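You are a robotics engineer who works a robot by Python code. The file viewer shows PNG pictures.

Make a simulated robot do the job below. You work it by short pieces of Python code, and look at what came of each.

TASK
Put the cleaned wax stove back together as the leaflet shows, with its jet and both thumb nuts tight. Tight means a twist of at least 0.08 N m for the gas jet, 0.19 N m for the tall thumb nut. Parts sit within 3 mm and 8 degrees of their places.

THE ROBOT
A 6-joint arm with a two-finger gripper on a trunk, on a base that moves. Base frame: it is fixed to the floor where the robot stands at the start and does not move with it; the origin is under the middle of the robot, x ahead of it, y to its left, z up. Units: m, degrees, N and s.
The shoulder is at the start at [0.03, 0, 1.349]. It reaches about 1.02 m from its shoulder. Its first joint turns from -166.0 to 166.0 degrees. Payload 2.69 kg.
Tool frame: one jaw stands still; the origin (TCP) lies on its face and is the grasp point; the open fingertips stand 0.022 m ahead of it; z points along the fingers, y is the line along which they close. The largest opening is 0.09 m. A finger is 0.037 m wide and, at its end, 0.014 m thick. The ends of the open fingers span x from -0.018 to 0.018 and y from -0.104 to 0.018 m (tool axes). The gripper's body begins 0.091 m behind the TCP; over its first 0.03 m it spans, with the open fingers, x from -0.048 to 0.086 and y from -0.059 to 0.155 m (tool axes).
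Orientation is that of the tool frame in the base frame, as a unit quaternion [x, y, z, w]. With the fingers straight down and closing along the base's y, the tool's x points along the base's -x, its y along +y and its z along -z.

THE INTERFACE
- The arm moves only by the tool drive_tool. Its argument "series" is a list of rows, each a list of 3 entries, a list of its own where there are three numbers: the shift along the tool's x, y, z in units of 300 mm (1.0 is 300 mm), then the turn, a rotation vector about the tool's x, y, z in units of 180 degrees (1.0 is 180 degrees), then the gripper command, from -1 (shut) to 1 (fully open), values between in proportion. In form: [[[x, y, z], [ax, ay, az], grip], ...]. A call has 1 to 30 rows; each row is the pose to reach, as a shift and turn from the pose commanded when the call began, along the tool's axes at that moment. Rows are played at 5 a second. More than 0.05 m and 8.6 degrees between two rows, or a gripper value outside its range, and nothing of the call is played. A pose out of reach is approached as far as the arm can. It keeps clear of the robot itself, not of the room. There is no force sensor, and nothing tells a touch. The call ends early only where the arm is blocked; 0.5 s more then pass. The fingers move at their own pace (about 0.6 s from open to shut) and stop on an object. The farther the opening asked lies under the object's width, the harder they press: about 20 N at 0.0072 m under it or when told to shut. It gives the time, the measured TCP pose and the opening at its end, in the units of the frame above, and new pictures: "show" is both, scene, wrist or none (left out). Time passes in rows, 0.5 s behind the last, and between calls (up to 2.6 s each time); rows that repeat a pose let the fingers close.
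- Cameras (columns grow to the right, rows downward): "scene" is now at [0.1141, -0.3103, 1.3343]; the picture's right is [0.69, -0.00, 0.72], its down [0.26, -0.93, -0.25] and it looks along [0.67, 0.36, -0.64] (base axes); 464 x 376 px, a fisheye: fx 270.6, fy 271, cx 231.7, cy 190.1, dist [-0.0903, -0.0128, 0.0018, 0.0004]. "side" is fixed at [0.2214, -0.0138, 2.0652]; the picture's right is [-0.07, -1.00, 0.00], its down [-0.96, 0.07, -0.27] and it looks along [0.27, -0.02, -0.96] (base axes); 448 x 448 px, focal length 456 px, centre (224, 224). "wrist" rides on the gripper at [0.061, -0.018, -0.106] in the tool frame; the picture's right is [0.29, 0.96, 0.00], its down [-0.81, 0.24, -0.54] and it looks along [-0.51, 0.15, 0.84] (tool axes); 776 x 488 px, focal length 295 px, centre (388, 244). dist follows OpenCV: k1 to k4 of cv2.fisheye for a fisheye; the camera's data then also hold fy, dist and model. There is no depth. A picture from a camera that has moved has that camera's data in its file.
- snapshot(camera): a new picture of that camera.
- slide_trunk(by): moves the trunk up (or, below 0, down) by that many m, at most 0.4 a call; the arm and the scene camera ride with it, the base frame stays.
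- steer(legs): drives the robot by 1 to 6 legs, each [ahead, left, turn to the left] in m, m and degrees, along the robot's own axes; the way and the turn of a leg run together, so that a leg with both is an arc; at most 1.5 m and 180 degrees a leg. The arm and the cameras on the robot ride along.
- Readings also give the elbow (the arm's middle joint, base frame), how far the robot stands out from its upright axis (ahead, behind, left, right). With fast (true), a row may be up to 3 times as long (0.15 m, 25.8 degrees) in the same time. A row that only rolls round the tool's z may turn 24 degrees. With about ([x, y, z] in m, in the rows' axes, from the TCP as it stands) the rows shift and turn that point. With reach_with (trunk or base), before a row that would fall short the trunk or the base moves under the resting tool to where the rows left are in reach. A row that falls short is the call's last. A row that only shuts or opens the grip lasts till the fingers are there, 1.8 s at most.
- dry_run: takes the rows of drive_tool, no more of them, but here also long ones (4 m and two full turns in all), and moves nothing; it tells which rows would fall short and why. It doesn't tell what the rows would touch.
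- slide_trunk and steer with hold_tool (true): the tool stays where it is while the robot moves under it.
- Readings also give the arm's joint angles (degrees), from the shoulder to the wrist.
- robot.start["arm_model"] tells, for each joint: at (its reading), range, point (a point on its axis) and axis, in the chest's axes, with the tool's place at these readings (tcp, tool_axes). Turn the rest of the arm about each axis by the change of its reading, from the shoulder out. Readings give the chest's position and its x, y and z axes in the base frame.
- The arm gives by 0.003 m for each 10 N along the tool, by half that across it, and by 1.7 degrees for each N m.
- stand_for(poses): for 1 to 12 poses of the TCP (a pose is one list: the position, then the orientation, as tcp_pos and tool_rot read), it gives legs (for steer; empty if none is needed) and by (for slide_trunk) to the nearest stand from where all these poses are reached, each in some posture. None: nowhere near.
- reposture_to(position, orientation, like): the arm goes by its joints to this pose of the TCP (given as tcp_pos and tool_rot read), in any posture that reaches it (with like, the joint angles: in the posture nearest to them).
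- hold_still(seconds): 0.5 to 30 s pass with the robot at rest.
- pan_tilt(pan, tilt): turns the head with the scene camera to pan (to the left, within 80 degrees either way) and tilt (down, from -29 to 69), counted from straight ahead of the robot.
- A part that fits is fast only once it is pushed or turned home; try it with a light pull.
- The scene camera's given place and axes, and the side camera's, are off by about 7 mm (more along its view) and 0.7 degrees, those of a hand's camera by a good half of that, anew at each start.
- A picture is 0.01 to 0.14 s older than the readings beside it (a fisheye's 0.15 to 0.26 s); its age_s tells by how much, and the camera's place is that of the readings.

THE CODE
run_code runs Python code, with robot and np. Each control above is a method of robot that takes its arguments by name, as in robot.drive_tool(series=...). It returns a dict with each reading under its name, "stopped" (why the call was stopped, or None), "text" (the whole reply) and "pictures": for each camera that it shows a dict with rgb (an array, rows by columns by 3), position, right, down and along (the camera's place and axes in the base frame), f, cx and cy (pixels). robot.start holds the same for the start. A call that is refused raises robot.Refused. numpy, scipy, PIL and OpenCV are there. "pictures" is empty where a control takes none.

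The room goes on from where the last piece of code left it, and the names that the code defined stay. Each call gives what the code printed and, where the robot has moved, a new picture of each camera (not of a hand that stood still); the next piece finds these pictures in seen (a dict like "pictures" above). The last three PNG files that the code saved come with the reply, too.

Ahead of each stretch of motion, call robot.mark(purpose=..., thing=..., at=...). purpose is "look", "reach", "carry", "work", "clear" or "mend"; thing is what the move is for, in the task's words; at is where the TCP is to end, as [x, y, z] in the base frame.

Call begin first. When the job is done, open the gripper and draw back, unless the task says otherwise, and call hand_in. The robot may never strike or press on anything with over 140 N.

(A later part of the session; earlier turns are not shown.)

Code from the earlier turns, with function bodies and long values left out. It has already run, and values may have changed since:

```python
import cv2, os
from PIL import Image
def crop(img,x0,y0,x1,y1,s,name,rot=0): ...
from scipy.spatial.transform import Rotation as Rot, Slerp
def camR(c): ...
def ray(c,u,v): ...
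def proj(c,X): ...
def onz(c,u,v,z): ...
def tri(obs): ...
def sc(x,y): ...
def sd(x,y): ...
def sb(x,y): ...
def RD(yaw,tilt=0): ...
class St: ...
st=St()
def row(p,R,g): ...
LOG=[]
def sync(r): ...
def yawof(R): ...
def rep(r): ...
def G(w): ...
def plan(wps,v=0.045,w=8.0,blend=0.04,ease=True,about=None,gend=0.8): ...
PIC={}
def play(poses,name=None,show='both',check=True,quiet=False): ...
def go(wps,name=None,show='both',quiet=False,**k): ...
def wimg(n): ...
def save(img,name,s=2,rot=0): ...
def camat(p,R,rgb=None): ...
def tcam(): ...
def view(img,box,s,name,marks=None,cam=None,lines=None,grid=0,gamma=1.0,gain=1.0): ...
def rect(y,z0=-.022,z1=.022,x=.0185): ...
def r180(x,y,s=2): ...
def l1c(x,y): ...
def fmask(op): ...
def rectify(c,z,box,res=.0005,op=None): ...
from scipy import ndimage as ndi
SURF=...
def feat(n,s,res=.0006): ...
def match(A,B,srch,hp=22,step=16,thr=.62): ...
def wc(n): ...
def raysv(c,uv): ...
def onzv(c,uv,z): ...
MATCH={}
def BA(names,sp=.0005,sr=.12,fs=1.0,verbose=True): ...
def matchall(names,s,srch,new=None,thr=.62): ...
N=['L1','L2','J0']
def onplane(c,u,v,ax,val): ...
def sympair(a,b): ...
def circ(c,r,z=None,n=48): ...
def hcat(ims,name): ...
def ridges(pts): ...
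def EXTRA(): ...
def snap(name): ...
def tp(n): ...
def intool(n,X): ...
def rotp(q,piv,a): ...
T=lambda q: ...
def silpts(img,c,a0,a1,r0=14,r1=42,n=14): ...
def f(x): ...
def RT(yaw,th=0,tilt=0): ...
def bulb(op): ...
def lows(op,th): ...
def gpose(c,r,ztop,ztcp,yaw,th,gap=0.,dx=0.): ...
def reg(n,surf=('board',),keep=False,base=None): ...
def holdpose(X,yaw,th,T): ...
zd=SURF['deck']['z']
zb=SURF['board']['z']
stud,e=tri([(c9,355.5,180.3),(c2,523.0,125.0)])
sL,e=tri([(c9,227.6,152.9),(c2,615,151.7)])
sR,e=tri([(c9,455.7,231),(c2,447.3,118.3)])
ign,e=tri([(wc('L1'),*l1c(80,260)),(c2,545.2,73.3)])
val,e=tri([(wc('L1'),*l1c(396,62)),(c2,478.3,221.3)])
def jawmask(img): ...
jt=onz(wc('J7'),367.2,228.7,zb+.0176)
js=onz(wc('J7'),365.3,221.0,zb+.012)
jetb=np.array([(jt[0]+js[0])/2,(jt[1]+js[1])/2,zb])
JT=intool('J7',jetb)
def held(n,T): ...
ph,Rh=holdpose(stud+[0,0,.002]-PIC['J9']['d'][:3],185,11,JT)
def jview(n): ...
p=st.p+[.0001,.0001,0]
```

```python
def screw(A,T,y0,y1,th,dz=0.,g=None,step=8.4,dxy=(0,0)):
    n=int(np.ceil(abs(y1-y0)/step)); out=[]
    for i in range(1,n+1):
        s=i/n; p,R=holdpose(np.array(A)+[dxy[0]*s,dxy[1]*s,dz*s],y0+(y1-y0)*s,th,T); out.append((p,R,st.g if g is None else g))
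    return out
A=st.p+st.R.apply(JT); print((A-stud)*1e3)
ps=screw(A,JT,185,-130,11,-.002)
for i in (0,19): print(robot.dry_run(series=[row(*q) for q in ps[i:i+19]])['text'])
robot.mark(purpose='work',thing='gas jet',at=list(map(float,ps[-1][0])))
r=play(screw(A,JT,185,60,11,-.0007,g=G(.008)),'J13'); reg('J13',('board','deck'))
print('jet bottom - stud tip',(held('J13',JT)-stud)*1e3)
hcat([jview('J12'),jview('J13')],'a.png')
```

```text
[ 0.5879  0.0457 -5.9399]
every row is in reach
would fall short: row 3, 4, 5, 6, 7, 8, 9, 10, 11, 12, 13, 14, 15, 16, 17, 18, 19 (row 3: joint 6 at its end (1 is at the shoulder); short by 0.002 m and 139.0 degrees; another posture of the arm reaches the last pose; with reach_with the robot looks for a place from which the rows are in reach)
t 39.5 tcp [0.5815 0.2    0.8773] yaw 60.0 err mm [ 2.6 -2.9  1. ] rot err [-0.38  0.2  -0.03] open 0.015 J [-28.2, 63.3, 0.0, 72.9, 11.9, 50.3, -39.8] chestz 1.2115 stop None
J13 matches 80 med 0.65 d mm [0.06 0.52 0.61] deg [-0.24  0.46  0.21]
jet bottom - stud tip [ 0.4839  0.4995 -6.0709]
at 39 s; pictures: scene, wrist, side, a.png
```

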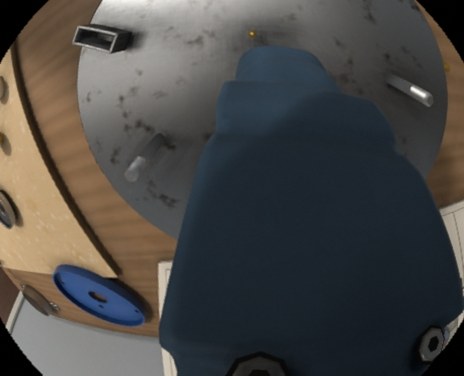

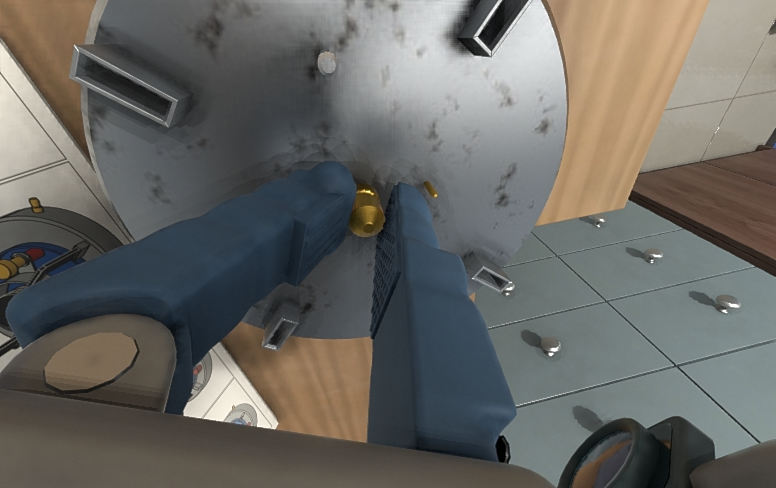

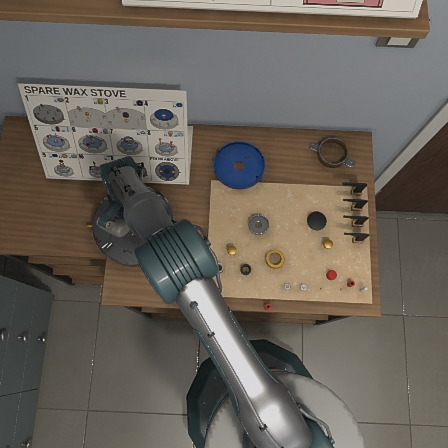

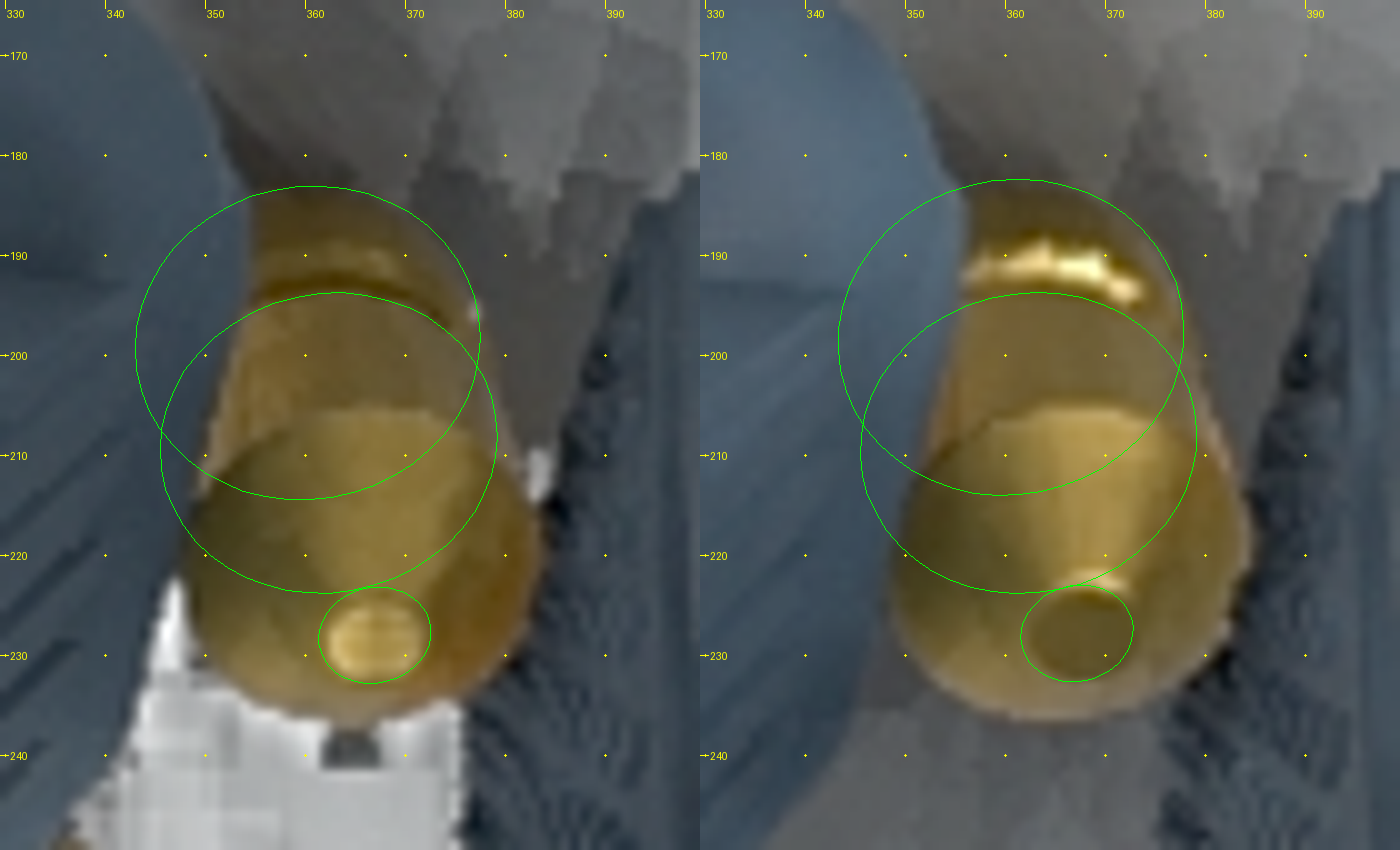

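```python
def feat(n,s,res=.0006):
    S=SURF[s]; c=wc(n); op=PIC[n]['r']['opening']
    img,m,xs,ys=rectify(c,S['z'],S['box'],res,op)
    Y,X=np.meshgrid(ys,xs); f=img.astype(np.float32)+1
    if s=='board':
        pm=np.zeros(m.shape,np.uint8); cv2.fillPoly(pm,[np.array([((ys[0]-y)/res,(xs[0]-x)/res) for x,y in S['poly']]).astype(np.int32)],1)
        rb=f[...,2]/f[...,0]; gb=f[...,1]/f[...,0]
        ok=(pm>0)&(m>0)&(rb>.52)&(rb<.92)&(gb>.78)&(f[...,0]>110); g=rb; sg=8
    else:
        ok=(np.hypot(X-S['c'][0],Y-S['c'][1])<S['r'])&(m>0)&(abs(f[...,2]/f[...,0]-1.05)<.3)&(f.mean(-1)<250); g=np.log(f.mean(-1)); sg=5
        om=np.zeros(m.shape,np.uint8); o=c['position']
        for (cx,cy,rr,z1) in STAND:
            P3=np.vstack([circ((cx,cy,S['z']),rr,n=16),circ((cx,cy,z1),rr,n=16)]); Q=o+(P3-o)*((S['z']-o[2])/(P3[:,2]-o[2]))[:,None]
            cv2.fillConvexPoly(om,cv2.convexHull(np.c_[(ys[0]-Q[:,1])/res,(xs[0]-Q[:,0])/res].astype(np.int32)),1)
        ok&=om==0
    if 'mask' in PIC[n]:
        ok&=rectify({**c,'rgb':PIC[n]['mask']},S['z'],S['box'],res)[0]==0
    ok=ndi.binary_erosion(ok,iterations=3); w=ok.astype(np.float32)
    lo=cv2.GaussianBlur(g*w,(0,0),sg)/(cv2.GaussianBlur(w,(0,0),sg)+1e-4)
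    h=cv2.GaussianBlur((g-lo)*w,(0,0),1.2)
    return dict(h=h.astype(np.float32),ok=ok,xs=xs,ys=ys,c=c,z=S['z'],res=res,s=s)
ang0=np.arctan2(*(sL-sR)[[1,0]]); print('stud line',np.degrees(ang0))
STAND=[(stud[0],stud[1],.012,.875),(sL[0],sL[1],.005,.886),(sR[0],sR[1],.005,.886),(ign[0],ign[1],.004,.86),(val[0],val[1],.009,.86)]
for k in range(4):
    a=ang0+np.radians(45+90*k)
    for rr in (.089,.097,.105): STAND.append((stud[0]+rr*np.cos(a),stud[1]+rr*np.sin(a),.010,.862))
_match=match
def match(A,B,srch,hp=22,step=16,thr=.62):
    return _match(A,B,srch,13,8,max(thr,.72)) if A['s']=='deck' else _match(A,B,srch,hp,step,thr)
for n in ('J12','J13'): PIC[n]['surf']=('board','deck'); N.append(n)
for k in [k for k in MATCH if k[2]=='deck']: del MATCH[k]
PIC['L1']['surf']=('board',)
DK=['L2','J9','J12','J13']
Fd=matchall(DK,'deck',.003); BA(N,fs=.6,sp=.0008,sr=.15,verbose=1)
print([(k[:2],len(m)) for k,m in MATCH.items() if k[2]=='deck'])
stud,e=tri([(wc('J9'),355.5,180.3),(wc('L2'),523.0,125.0)]); print(stud)
for n in ('J12','J13'): print(n,(held(n,JT)-stud)*1e3)
hcat([Image.fromarray(np.clip(Fd[n]['h']*900+128,0,255).astype(np.uint8)).convert('RGB') for n in DK],'a.png')
```

```text
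stud line 86.81827541000169
t [ 0.0625 -0.0171 -0.1113] dt mm [ 3.0212  2.2005 -5.1583] +- [0.3647 0.3662 0.298 ] dR [ 0.2499  0.3699 -0.0262] {'board': np.float64(0.8101), 'deck': np.float64(0.8441)}
L1 [-0.45 -0.21 -0.6 ] [ 0.1   0.02 -0.11]
L2 [ 0.2  -0.02 -0.8 ] [-0.09 -0.14  0.1 ]
J0 [ 0.87  0.1  -0.09] [ 0.06  0.06 -0.09]
J1 [-0.46  0.5   0.16] [ 0.1   0.14 -0.1 ]
J4 [-0.21 -0.5   0.11] [ 0.06 -0.04  0.06]
J9 [ 0.35 -0.1   0.85] [ 0.05 -0.05  0.05]
J12 [-0.43 -0.06  0.11] [-0.01 -0.03  0.01]
J13 [0.12 0.3  0.27] [-0.22  0.2   0.15]
[(('L2', 'J9'), 224), (('L2', 'J12'), 163), (('L2', 'J13'), 177), (('J9', 'J12'), 252), (('J9', 'J13'), 65), (('J12', 'J13'), 93)]
[0.585  0.1999 0.8606]
J12 [-0.0352  0.1415 -5.607 ]
J13 [ 0.4412  0.438  -6.1539]
at 39 s; pictures: a.png
```

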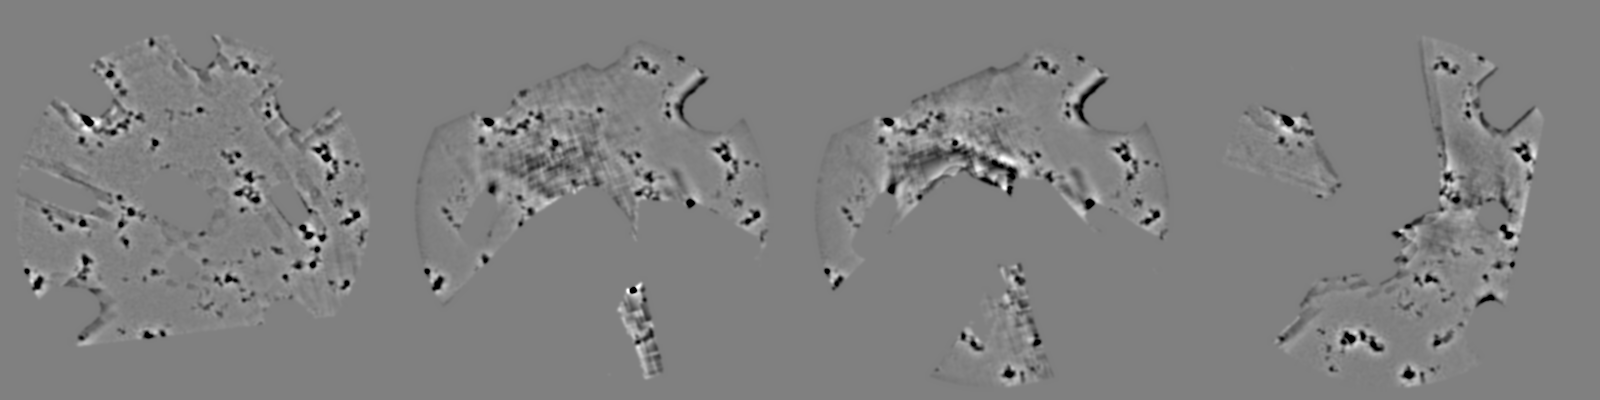

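```python
A=st.p+st.R.apply(JT)
ps=screw(A,JT,60,-135,11,-.0007)
print(robot.dry_run(series=[row(*q) for q in ps])['text'])
r=play(ps,'J14'); reg('J14',('board','deck'))
print('jet bottom - stud tip',(held('J14',JT)-stud)*1e3)
hcat([jview('J13'),jview('J14')],'a.png')
```

```text
would fall short: row 23 (row 23: joint 6 at its end (1 is at the shoulder); short by 0.001 m and 12.0 degrees; another posture of the arm reaches the last pose; with reach_with the robot looks for a place from which the rows are in reach)
Traceback (most recent call last):
  File "code39", line 4, in <module>
    r=play(ps,'J14'); reg('J14',('board','deck'))
  File "code6", line 44, in play
    if 'every row is in reach' not in d['text']: raise RuntimeError(d['text'])
                                                 ^^^^^^^^^^^^^^^^^^^^^^^^^^^^^
RuntimeError: would fall short: row 23 (row 23: joint 6 at its end (1 is at the shoulder); short by 0.001 m and 12.0 degrees; another posture of the arm reaches the last pose; with reach_with the robot looks for a place from which the rows are in reach)
at 39 s; pictures: scene, wrist, side
```

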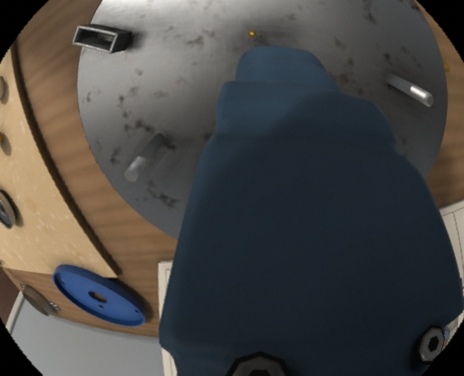

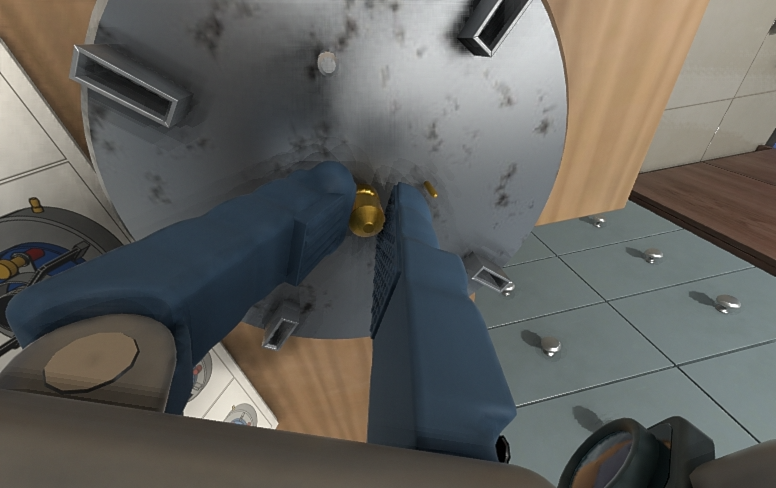

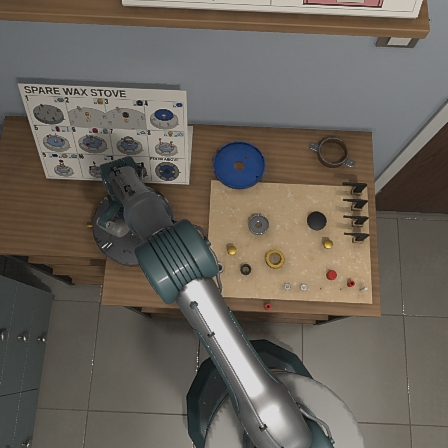

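```python
ps=screw(A,JT,60,-120,11,-.0007)
r=play(ps,'J14'); reg('J14',('board','deck'))
print('jet bottom - stud tip',(held('J14',JT)-stud)*1e3)
hcat([jview('J13'),jview('J14')],'a.png')
```

```text
t 44.3 tcp [0.5931 0.1944 0.8764] yaw -120.4 err mm [ 1.3 -3.   0.8] rot err [ 0.06  0.39 -0.4 ] open 0.015 J [-34.1, 59.3, 0.0, 82.7, -17.4, 34.5, 168.7] chestz 1.2095 stop None
J14 matches 486 med 0.20 d mm [-0.95 -0.63  0.2 ] deg [ 0.05  0.17 -0.17]
jet bottom - stud tip [-0.6165 -0.3771 -6.8877]
at 44 s; pictures: scene, wrist, side, a.png
```

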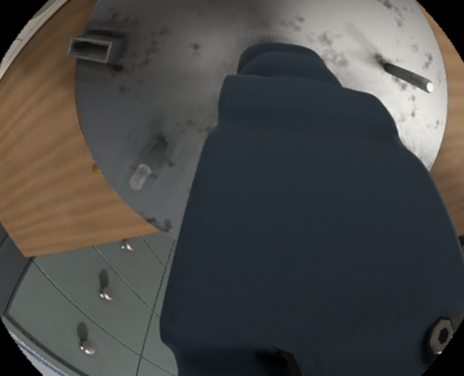

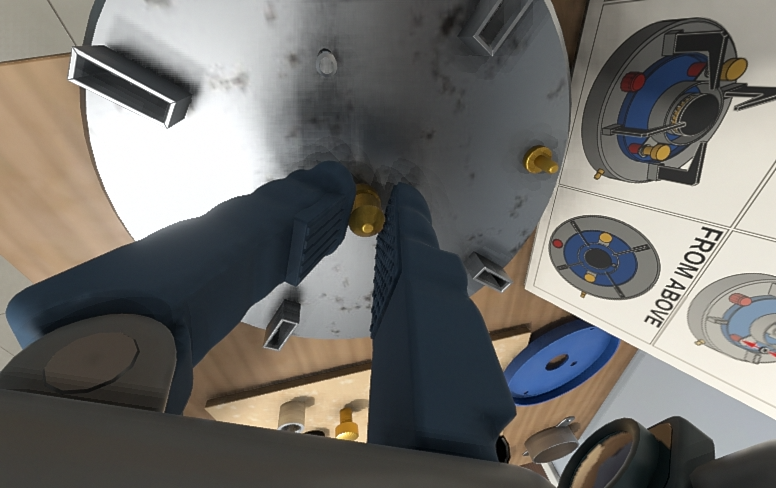

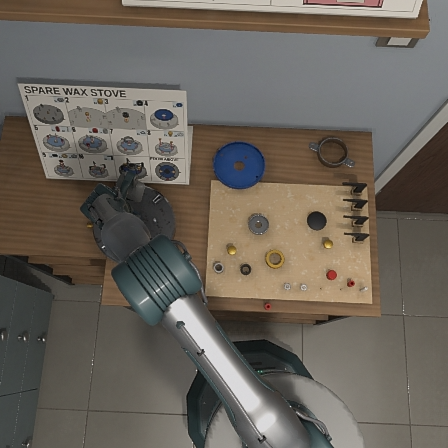

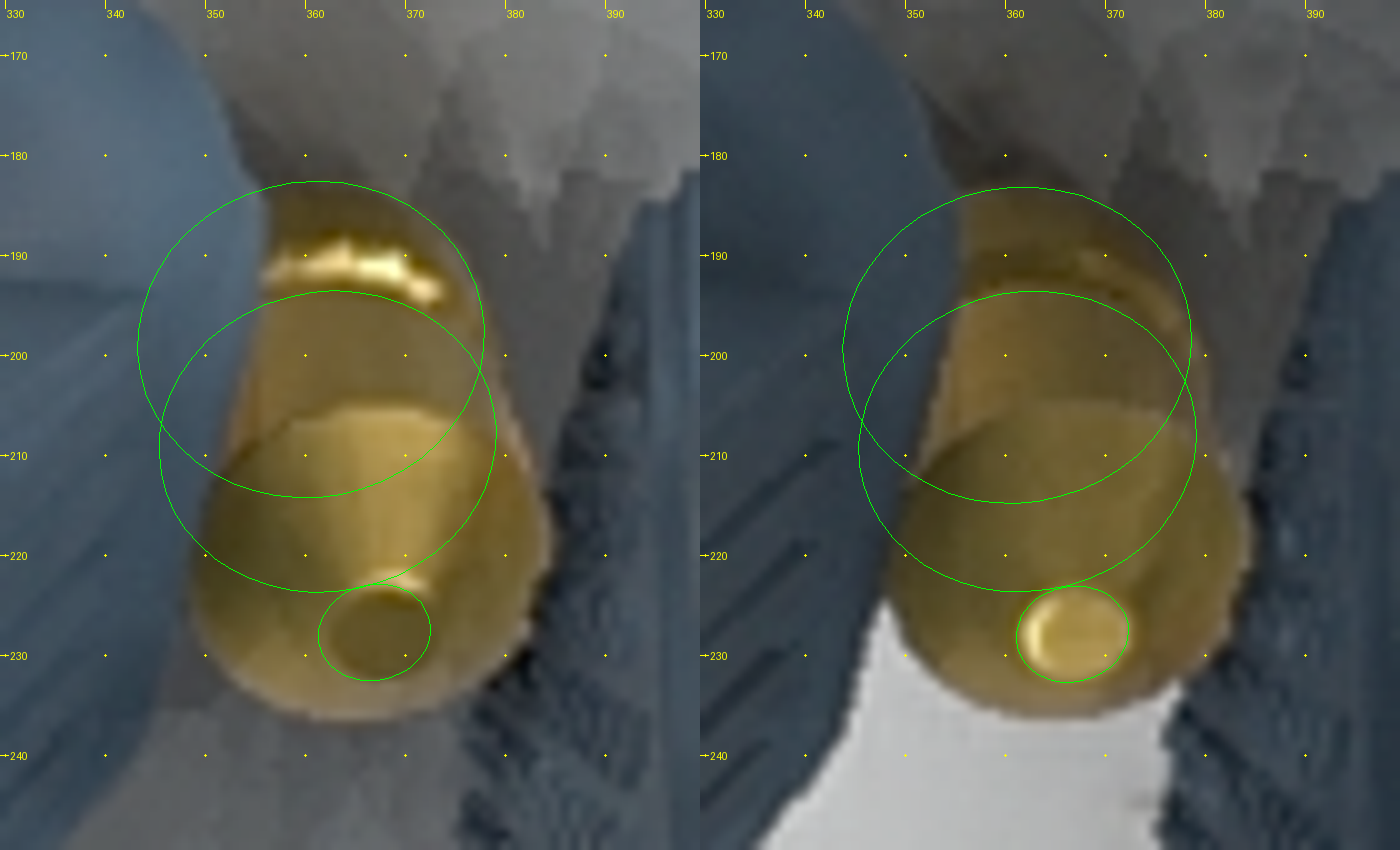

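```python
N.append('J14'); BA(N,fs=.6,sp=.0008,sr=.15)
stud,e=tri([(wc('J9'),355.5,180.3),(wc('L2'),523.0,125.0)]); print(stud)
def roll(p,R,deg,g,step=23.5,p1=None):
    n=int(np.ceil(abs(deg)/step)); p1=p if p1 is None else p1
    return [(p+(p1-p)*i/n,R*Rot.from_rotvec([0,0,np.radians(deg*i/n)]),g) for i in range(1,n+1)]
JT2=JT+[0,.0004,0]
zj=held('J14',JT)[2]; print(zj,(held('J14',JT2)-stud)*1e3)
robot.mark(purpose='work',thing='gas jet',at=list(map(float,holdpose([stud[0],stud[1],zj],205,11,JT2)[0])))
side=RD(-120).apply([0,.0008,0]); p0=st.p+side+[0,0,.0005]; Rs=st.R
ps=[(p0,Rs,G(.0185)),(p0,Rs,G(.0185)),(p0+[0,0,.008],Rs,G(.0185)),(p0+[0,0,.024],Rs,G(.023))]
rl=roll(p0+[0,0,.024],Rs,-325,G(.023)); ps+=rl
pe,Re=holdpose([stud[0]+.0003,stud[1],zj+.0003],205,11,JT2); pe=pe+RD(205).apply([0,.0018,0])
print('left to turn',np.degrees((rl[-1][1].inv()*Re).magnitude()))
ps+=[(pe+[0,0,.018],Re,G(.023)),(pe+[0,0,.008],Re,G(.023)),(pe+[0,0,.002],Re,G(.023)),(pe,Re,G(.023))]
r=play(ps,'J15'); reg('J15',('board','deck'))
print('jet bottom if held - stud tip',(held('J15',JT2)-stud)*1e3)
hcat([jview('J14'),jview('J15')],'a.png')
```

```text
t [ 0.0625 -0.0171 -0.1113] dt mm [ 3.0036  2.1962 -5.1696] +- [0.3512 0.3546 0.2978] dR [0.2687 0.3546 0.0105] {'board': np.float64(0.81), 'deck': np.float64(0.844)}
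L2 [ 0.25  0.16 -0.79] [-0.07 -0.14  0.12]
J0 [ 0.94  0.03 -0.15] [ 0.05  0.06 -0.07]
J1 [-0.39  0.43  0.09] [ 0.08  0.15 -0.08]
J4 [-0.14 -0.57  0.05] [ 0.04 -0.03  0.07]
J9 [ 0.58 -0.03  0.88] [ 0.04 -0.06  0.07]
J12 [-0.2   0.03  0.13] [-0.03 -0.04  0.03]
J13 [0.18 0.42 0.3 ] [-0.22  0.22  0.17]
J14 [-0.67 -0.43  0.15] [ 0.02  0.15 -0.16]
[0.5851 0.2001 0.8606]
0.8536614820117203 [-0.1433 -0.5426 -6.8447]
left to turn 6.606287102030327
Traceback (most recent call last):
  File "code41", line 15, in <module>
    r=play(ps,'J15'); reg('J15',('board','deck'))
  File "code6", line 44, in play
    if 'every row is in reach' not in d['text']: raise RuntimeError(d['text'])
                                                 ^^^^^^^^^^^^^^^^^^^^^^^^^^^^^
RuntimeError: would fall short: row 12, 13, 14, 15, 16, 17, 18, 19, 20, 21, 22 (row 12: joint 6 at its end (1 is at the shoulder); short by 0.001 m and 168.0 degrees; another posture of the arm reaches the last pose; with reach_with the robot looks for a place from which the rows are in reach)
at 44 s; pictures: scene, wrist, side
```

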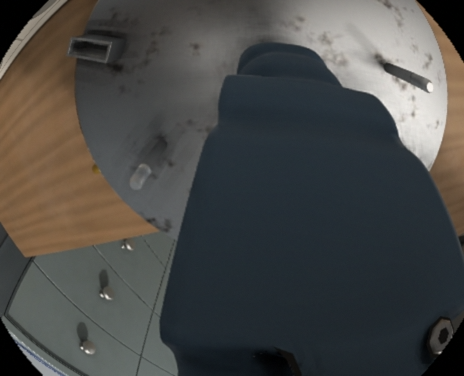

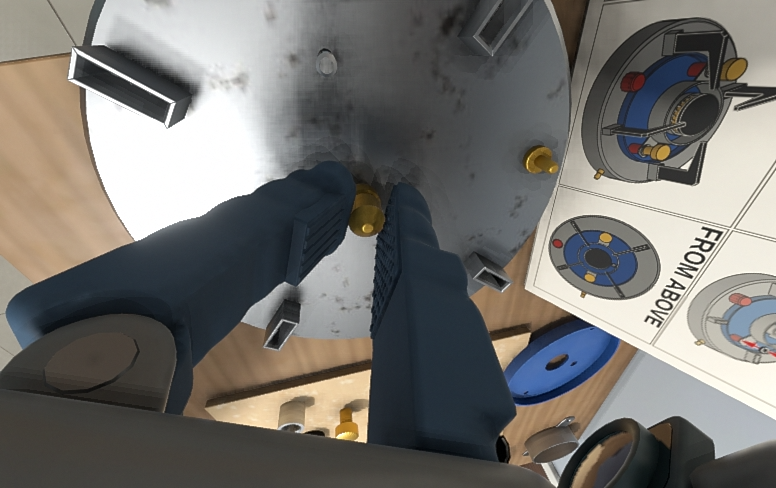

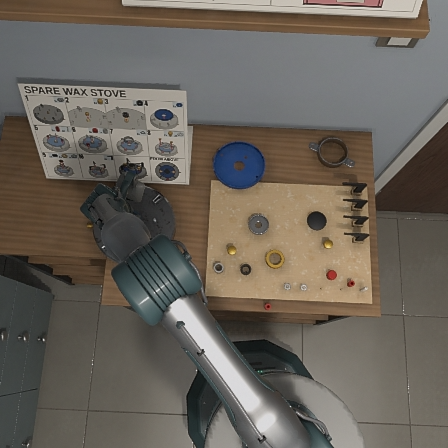

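```python
def mkrows(ch):
    rows=[]; prev=np.zeros(3)
    for q in ch:
        r_=row(*q); v=np.array(r_[1]); n=np.linalg.norm(v)
        if n>1e-9:
            alt=v*(n-2)/n
            if np.linalg.norm(alt-prev)<np.linalg.norm(v-prev): v=alt
        r_[1]=list(map(float,v)); prev=v; rows.append(r_)
    return rows
def play(poses,name=None,show='both',check=True,quiet=False):
    r=None
    k=int(np.ceil(len(poses)/30)); m=int(np.ceil(len(poses)/k))
    for i in range(0,len(poses),m):
        ch=poses[i:i+m]; rows=mkrows(ch)
        if check:
            d=robot.dry_run(series=rows)
            if 'every row is in reach' not in d['text']: raise RuntimeError(d['text'])
        last=i+m>=len(poses)
        r=robot.drive_tool(series=rows,**({'show':show} if last and show else {}))
        st.p,st.R,st.g=np.array(ch[-1][0],float),ch[-1][1],ch[-1][2]
        e={'name':name if last else None,'p':st.p.copy(),'R':st.R,'g':st.g,'r':r}; LOG.append(e)
        if r['stopped']: print('STOPPED',r['text']); rep(r); raise RuntimeError('stopped')
    if name: PIC[name]=e
    st.r=r
    if not quiet: rep(r)
    return r
print(np.round([q[1] for q in mkrows(ps)],2)[-7:])
try: r=play(ps,'J15')
except robot.Refused as ex:
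    print('refused',ex); play(ps[:-4],None,show=None); r=play(ps[-4:],'J15')
reg('J15',('board','deck'))
print('jet bottom if held - stud tip',(held('J15',JT2)-stud)*1e3)
hcat([jview('J14'),jview('J15')],'a.png')
```

```text
[[ 0.    0.   -1.55]
 [-0.    0.   -1.68]
 [ 0.    0.   -1.81]
 [-0.    0.34 -1.77]
 [-0.    0.34 -1.77]
 [-0.    0.34 -1.77]
 [-0.    0.34 -1.77]]
t 49.0 tcp [0.5928 0.192  0.8756] yaw -155.1 err mm [ 3.1 -0.8 -0.4] rot err [-0.17  0.04 -0.07] open 0.0231 J [-34.3, 61.8, 0.0, 76.8, -16.0, 44.3, -158.7] chestz 1.2095 stop None
J15 matches 1350 med 0.28 d mm [ 2.16 -0.24 -0.41] deg [-0.24  0.04 -0.13]
jet bottom if held - stud tip [ 3.2207 -1.9566 -7.0553]
at 49 s; pictures: scene, wrist, side, a.png
```

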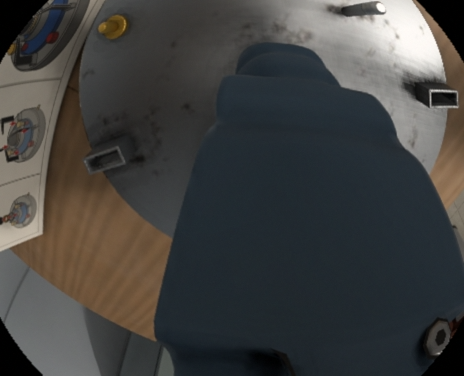

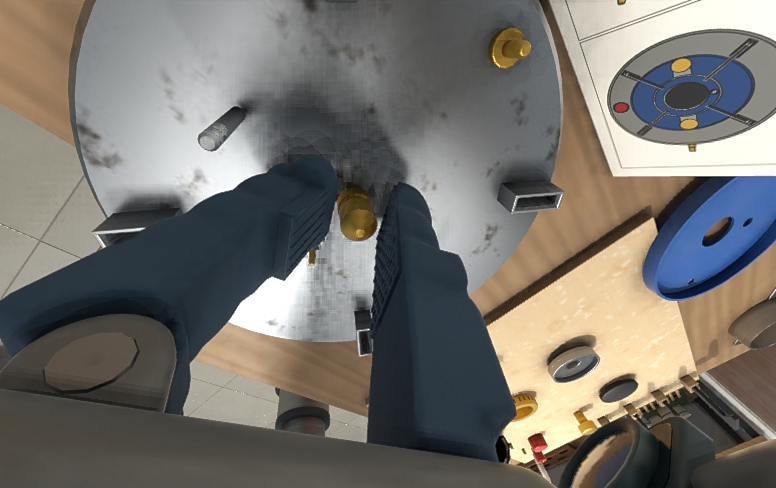

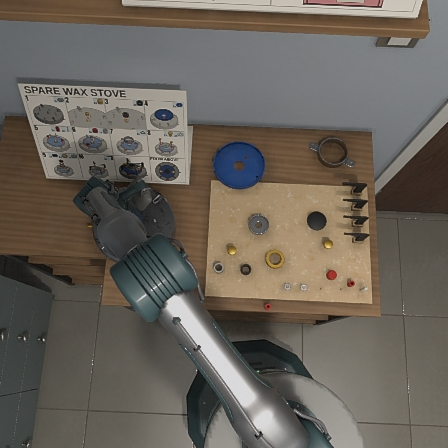

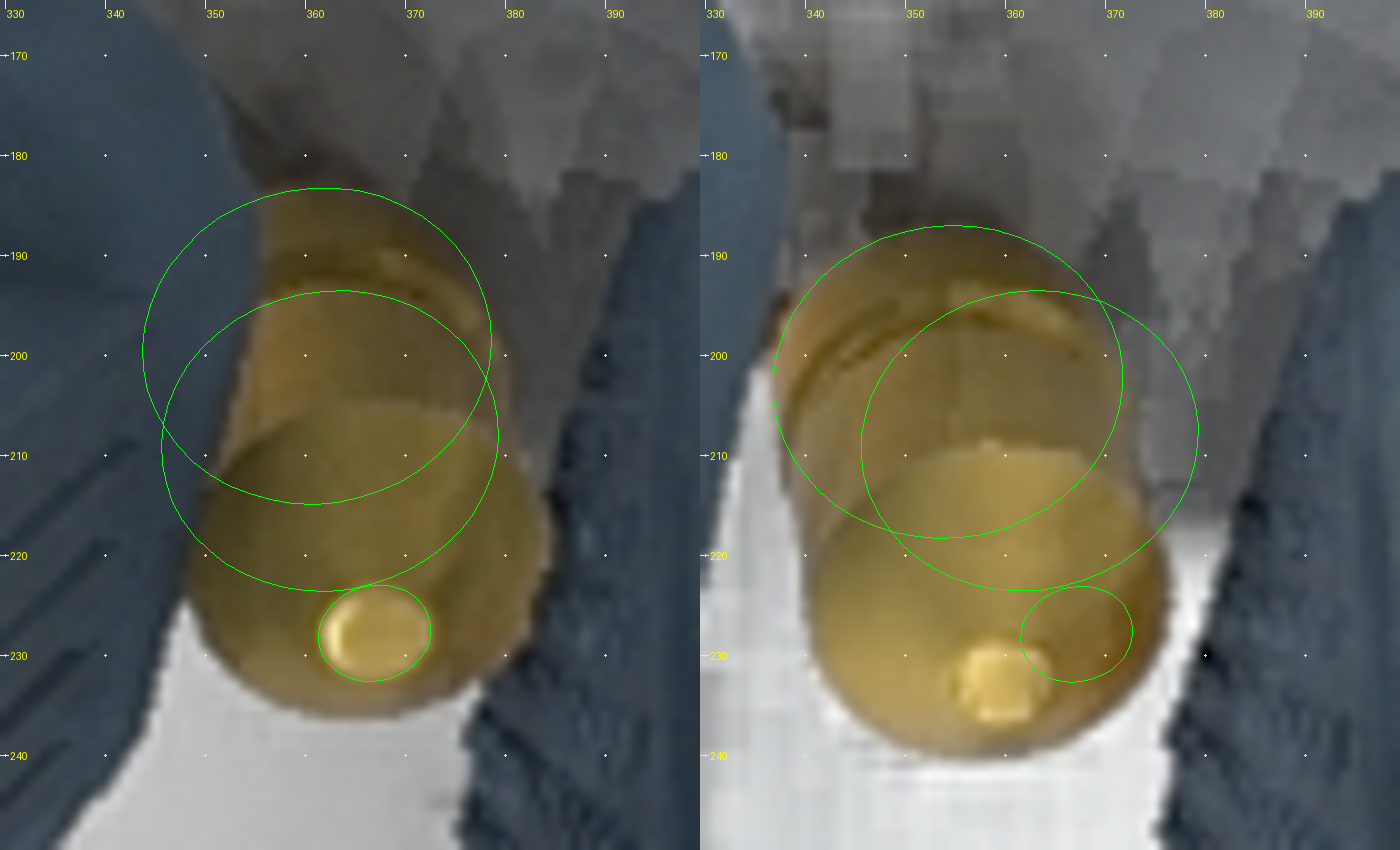

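```python
e=held('J15',JT2)-stud; p=st.p-[e[0]*.85,e[1]*.85,0]+[0,0,.0002]
r=play([(p,st.R,st.g),(p,st.R,G(.008)),(p,st.R,G(.008))],'J16'); reg('J16',('board','deck'))
print('jet bottom if held - stud tip',(held('J16',JT2)-stud)*1e3)
hcat([jview('J14'),jview('J16')],'a.png')
```

```text
t 50.1 tcp [0.5902 0.1936 0.8768] yaw -155.3 err mm [ 3.2 -0.9  0.6] rot err [-0.28 -0.   -0.29] open 0.0159 J [-34.6, 61.6, 0.0, 77.2, -16.1, 44.2, -158.3] chestz 1.2095 stop None
J16 matches 1214 med 0.25 d mm [ 1.95 -0.18 -0.2 ] deg [-0.28  0.03 -0.18]
jet bottom if held - stud tip [ 0.274  -0.2439 -6.6483]
at 50 s; pictures: scene, wrist, side, a.png
```

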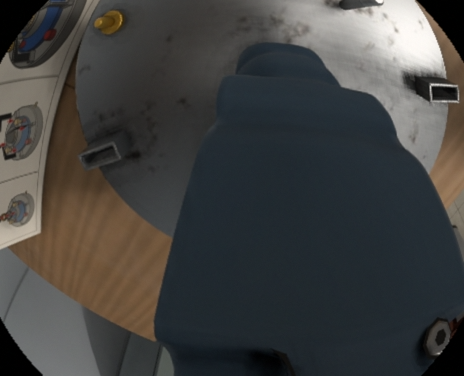

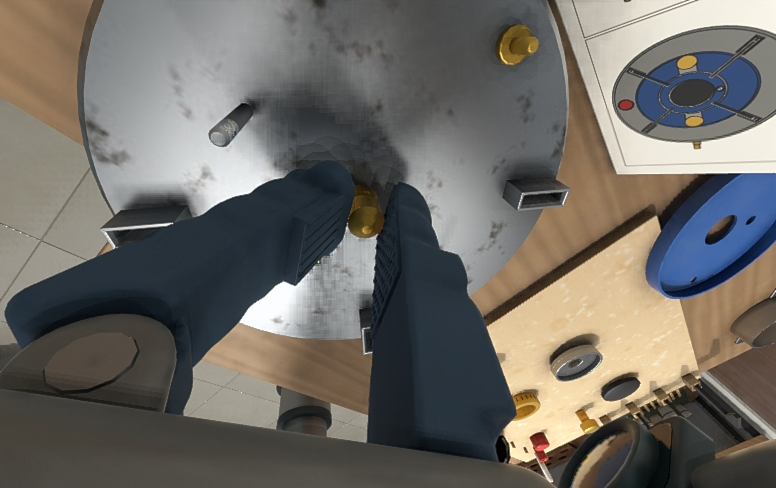

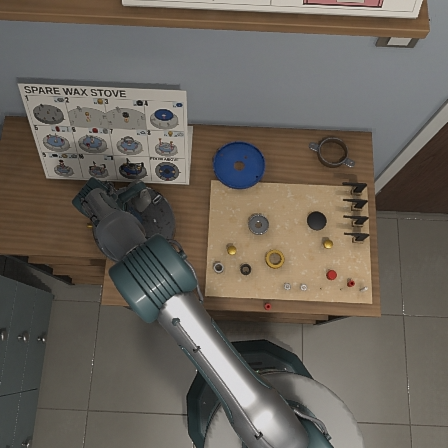

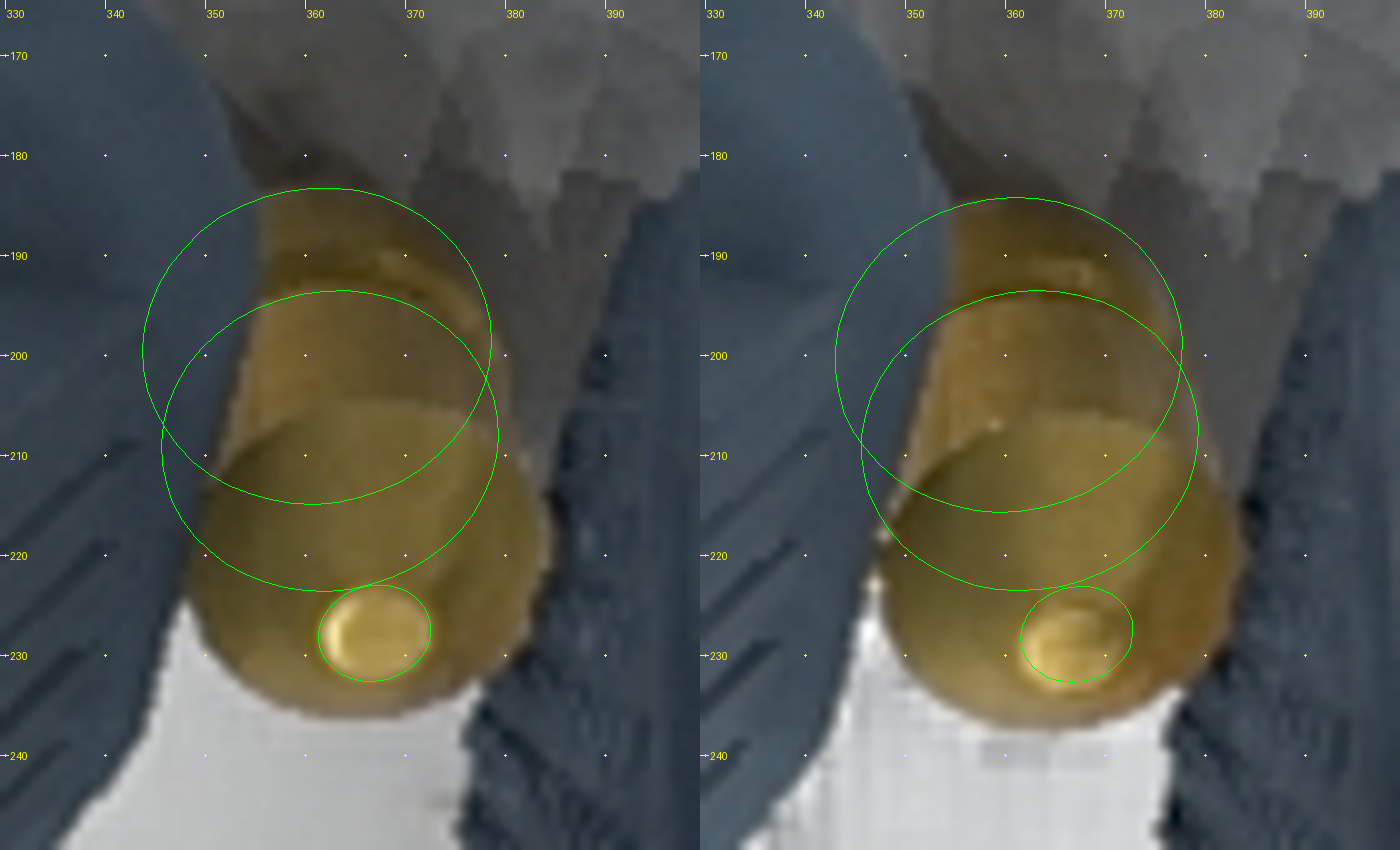

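```python
JT3=intool('J16',[stud[0],stud[1],zj]); print(JT3*1e3)
A=st.p+st.R.apply(JT3); print((A-stud)*1e3)
r=play(screw(A,JT3,205,60,11,-.0009,dxy=(.001,0)),'J17'); reg('J17',('board','deck'))
print('jet bottom - stud tip',(held('J17',JT3)-stud)*1e3, r['robot x, y, heading'])
hcat([jview('J16'),jview('J17')],'a.png')
```

```text
[ -0.9866 -11.0544  20.5491]
[-1.9515  0.2761 -6.6909]
t 54.1 tcp [0.5802 0.201  0.8764] yaw 59.6 err mm [ 2.5 -1.9  1.1] rot err [-0.14 -0.03 -0.37] open 0.0153 J [-28.2, 63.1, 0.0, 73.7, 12.1, 49.5, -39.6] chestz 1.2102 stop None
J17 matches 821 med 0.25 d mm [1.34 0.65 0.06] deg [-0.2   0.05 -0.36]
jet bottom - stud tip [ 0.3497  0.8098 -7.5261] [0.0013, -0.1409, 0.1]
at 54 s; pictures: scene, wrist, side, a.png
```

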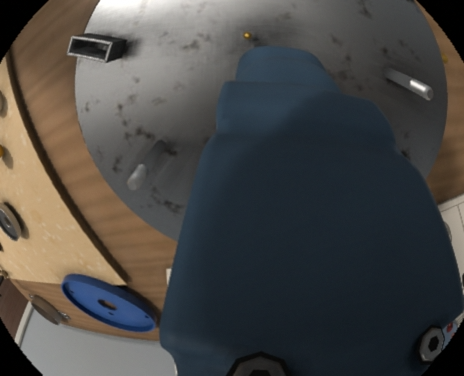

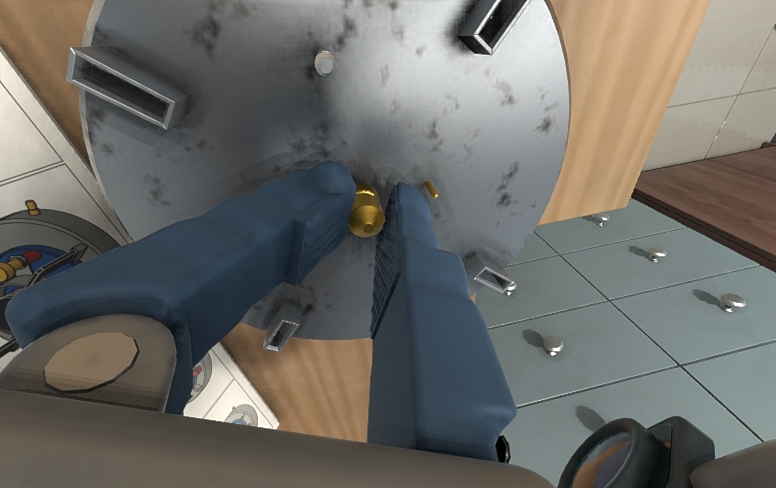

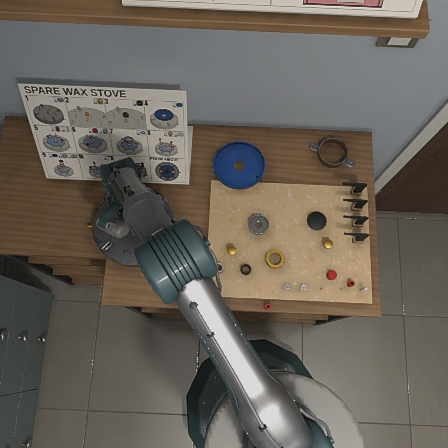

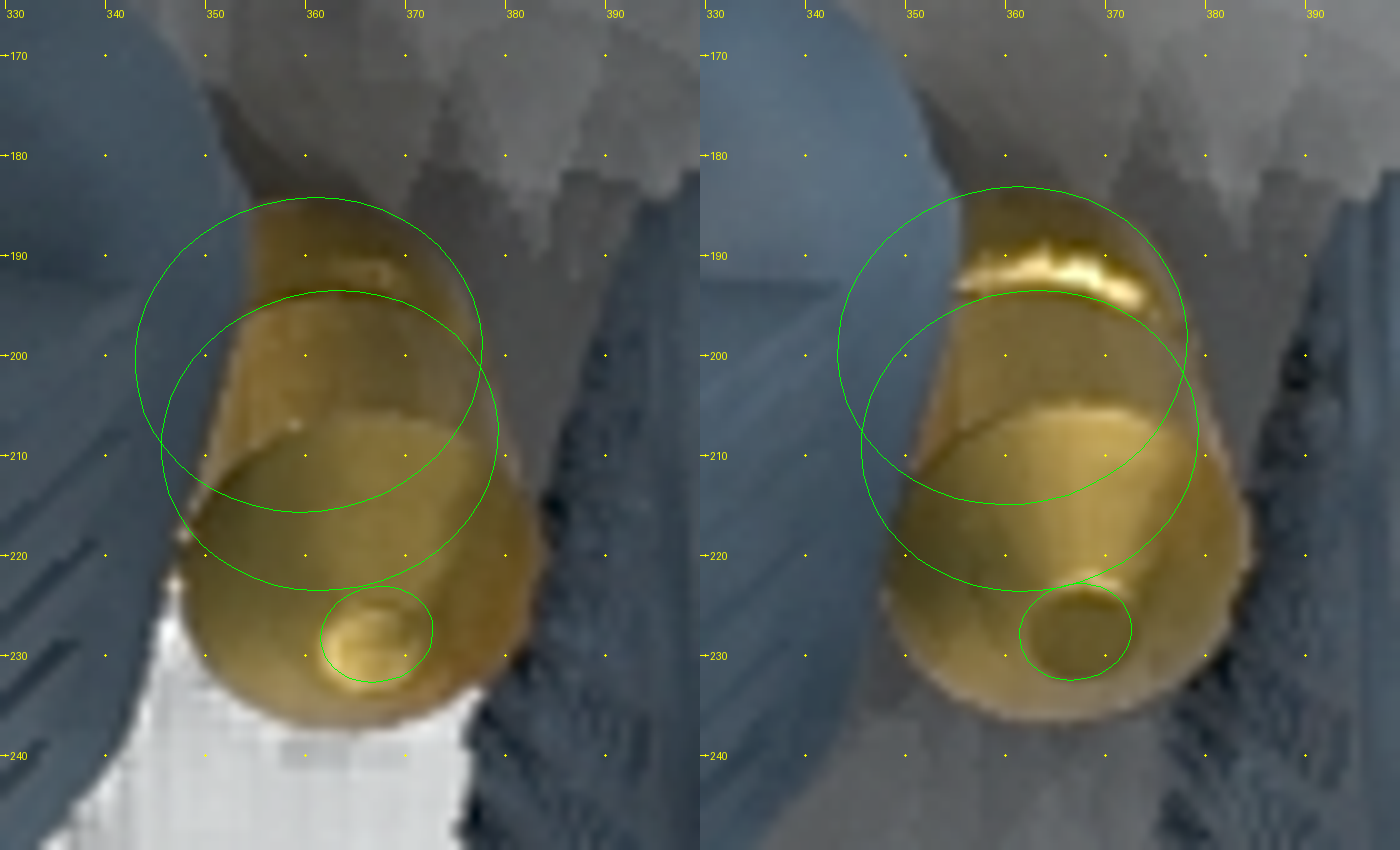

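```python
A=st.p+st.R.apply(JT3)
r=play(screw(A,JT3,60,-120,11,-.0009,dxy=(.0005,0)),'J18'); reg('J18',('board','deck'))
print('jet bottom - stud tip',(held('J18',JT3)-stud)*1e3, r['robot x, y, heading'])
hcat([jview('J14'),jview('J18')],'a.png')
```

```text
t 59.0 tcp [0.592  0.1961 0.8753] yaw -120.2 err mm [ 0.8 -1.6  0.9] rot err [-0.09  0.18 -0.24] open 0.0155 J [-34.2, 59.4, 0.0, 82.8, -17.6, 34.5, 168.8] chestz 1.2092 stop None
J18 matches 841 med 0.24 d mm [ 0.21 -0.81  0.15] deg [-0.14  0.32 -0.23]
jet bottom - stud tip [-0.3583 -0.5653 -8.3123] [0.0013, -0.141, 0.1]
at 59 s; pictures: scene, wrist, side, a.png
```

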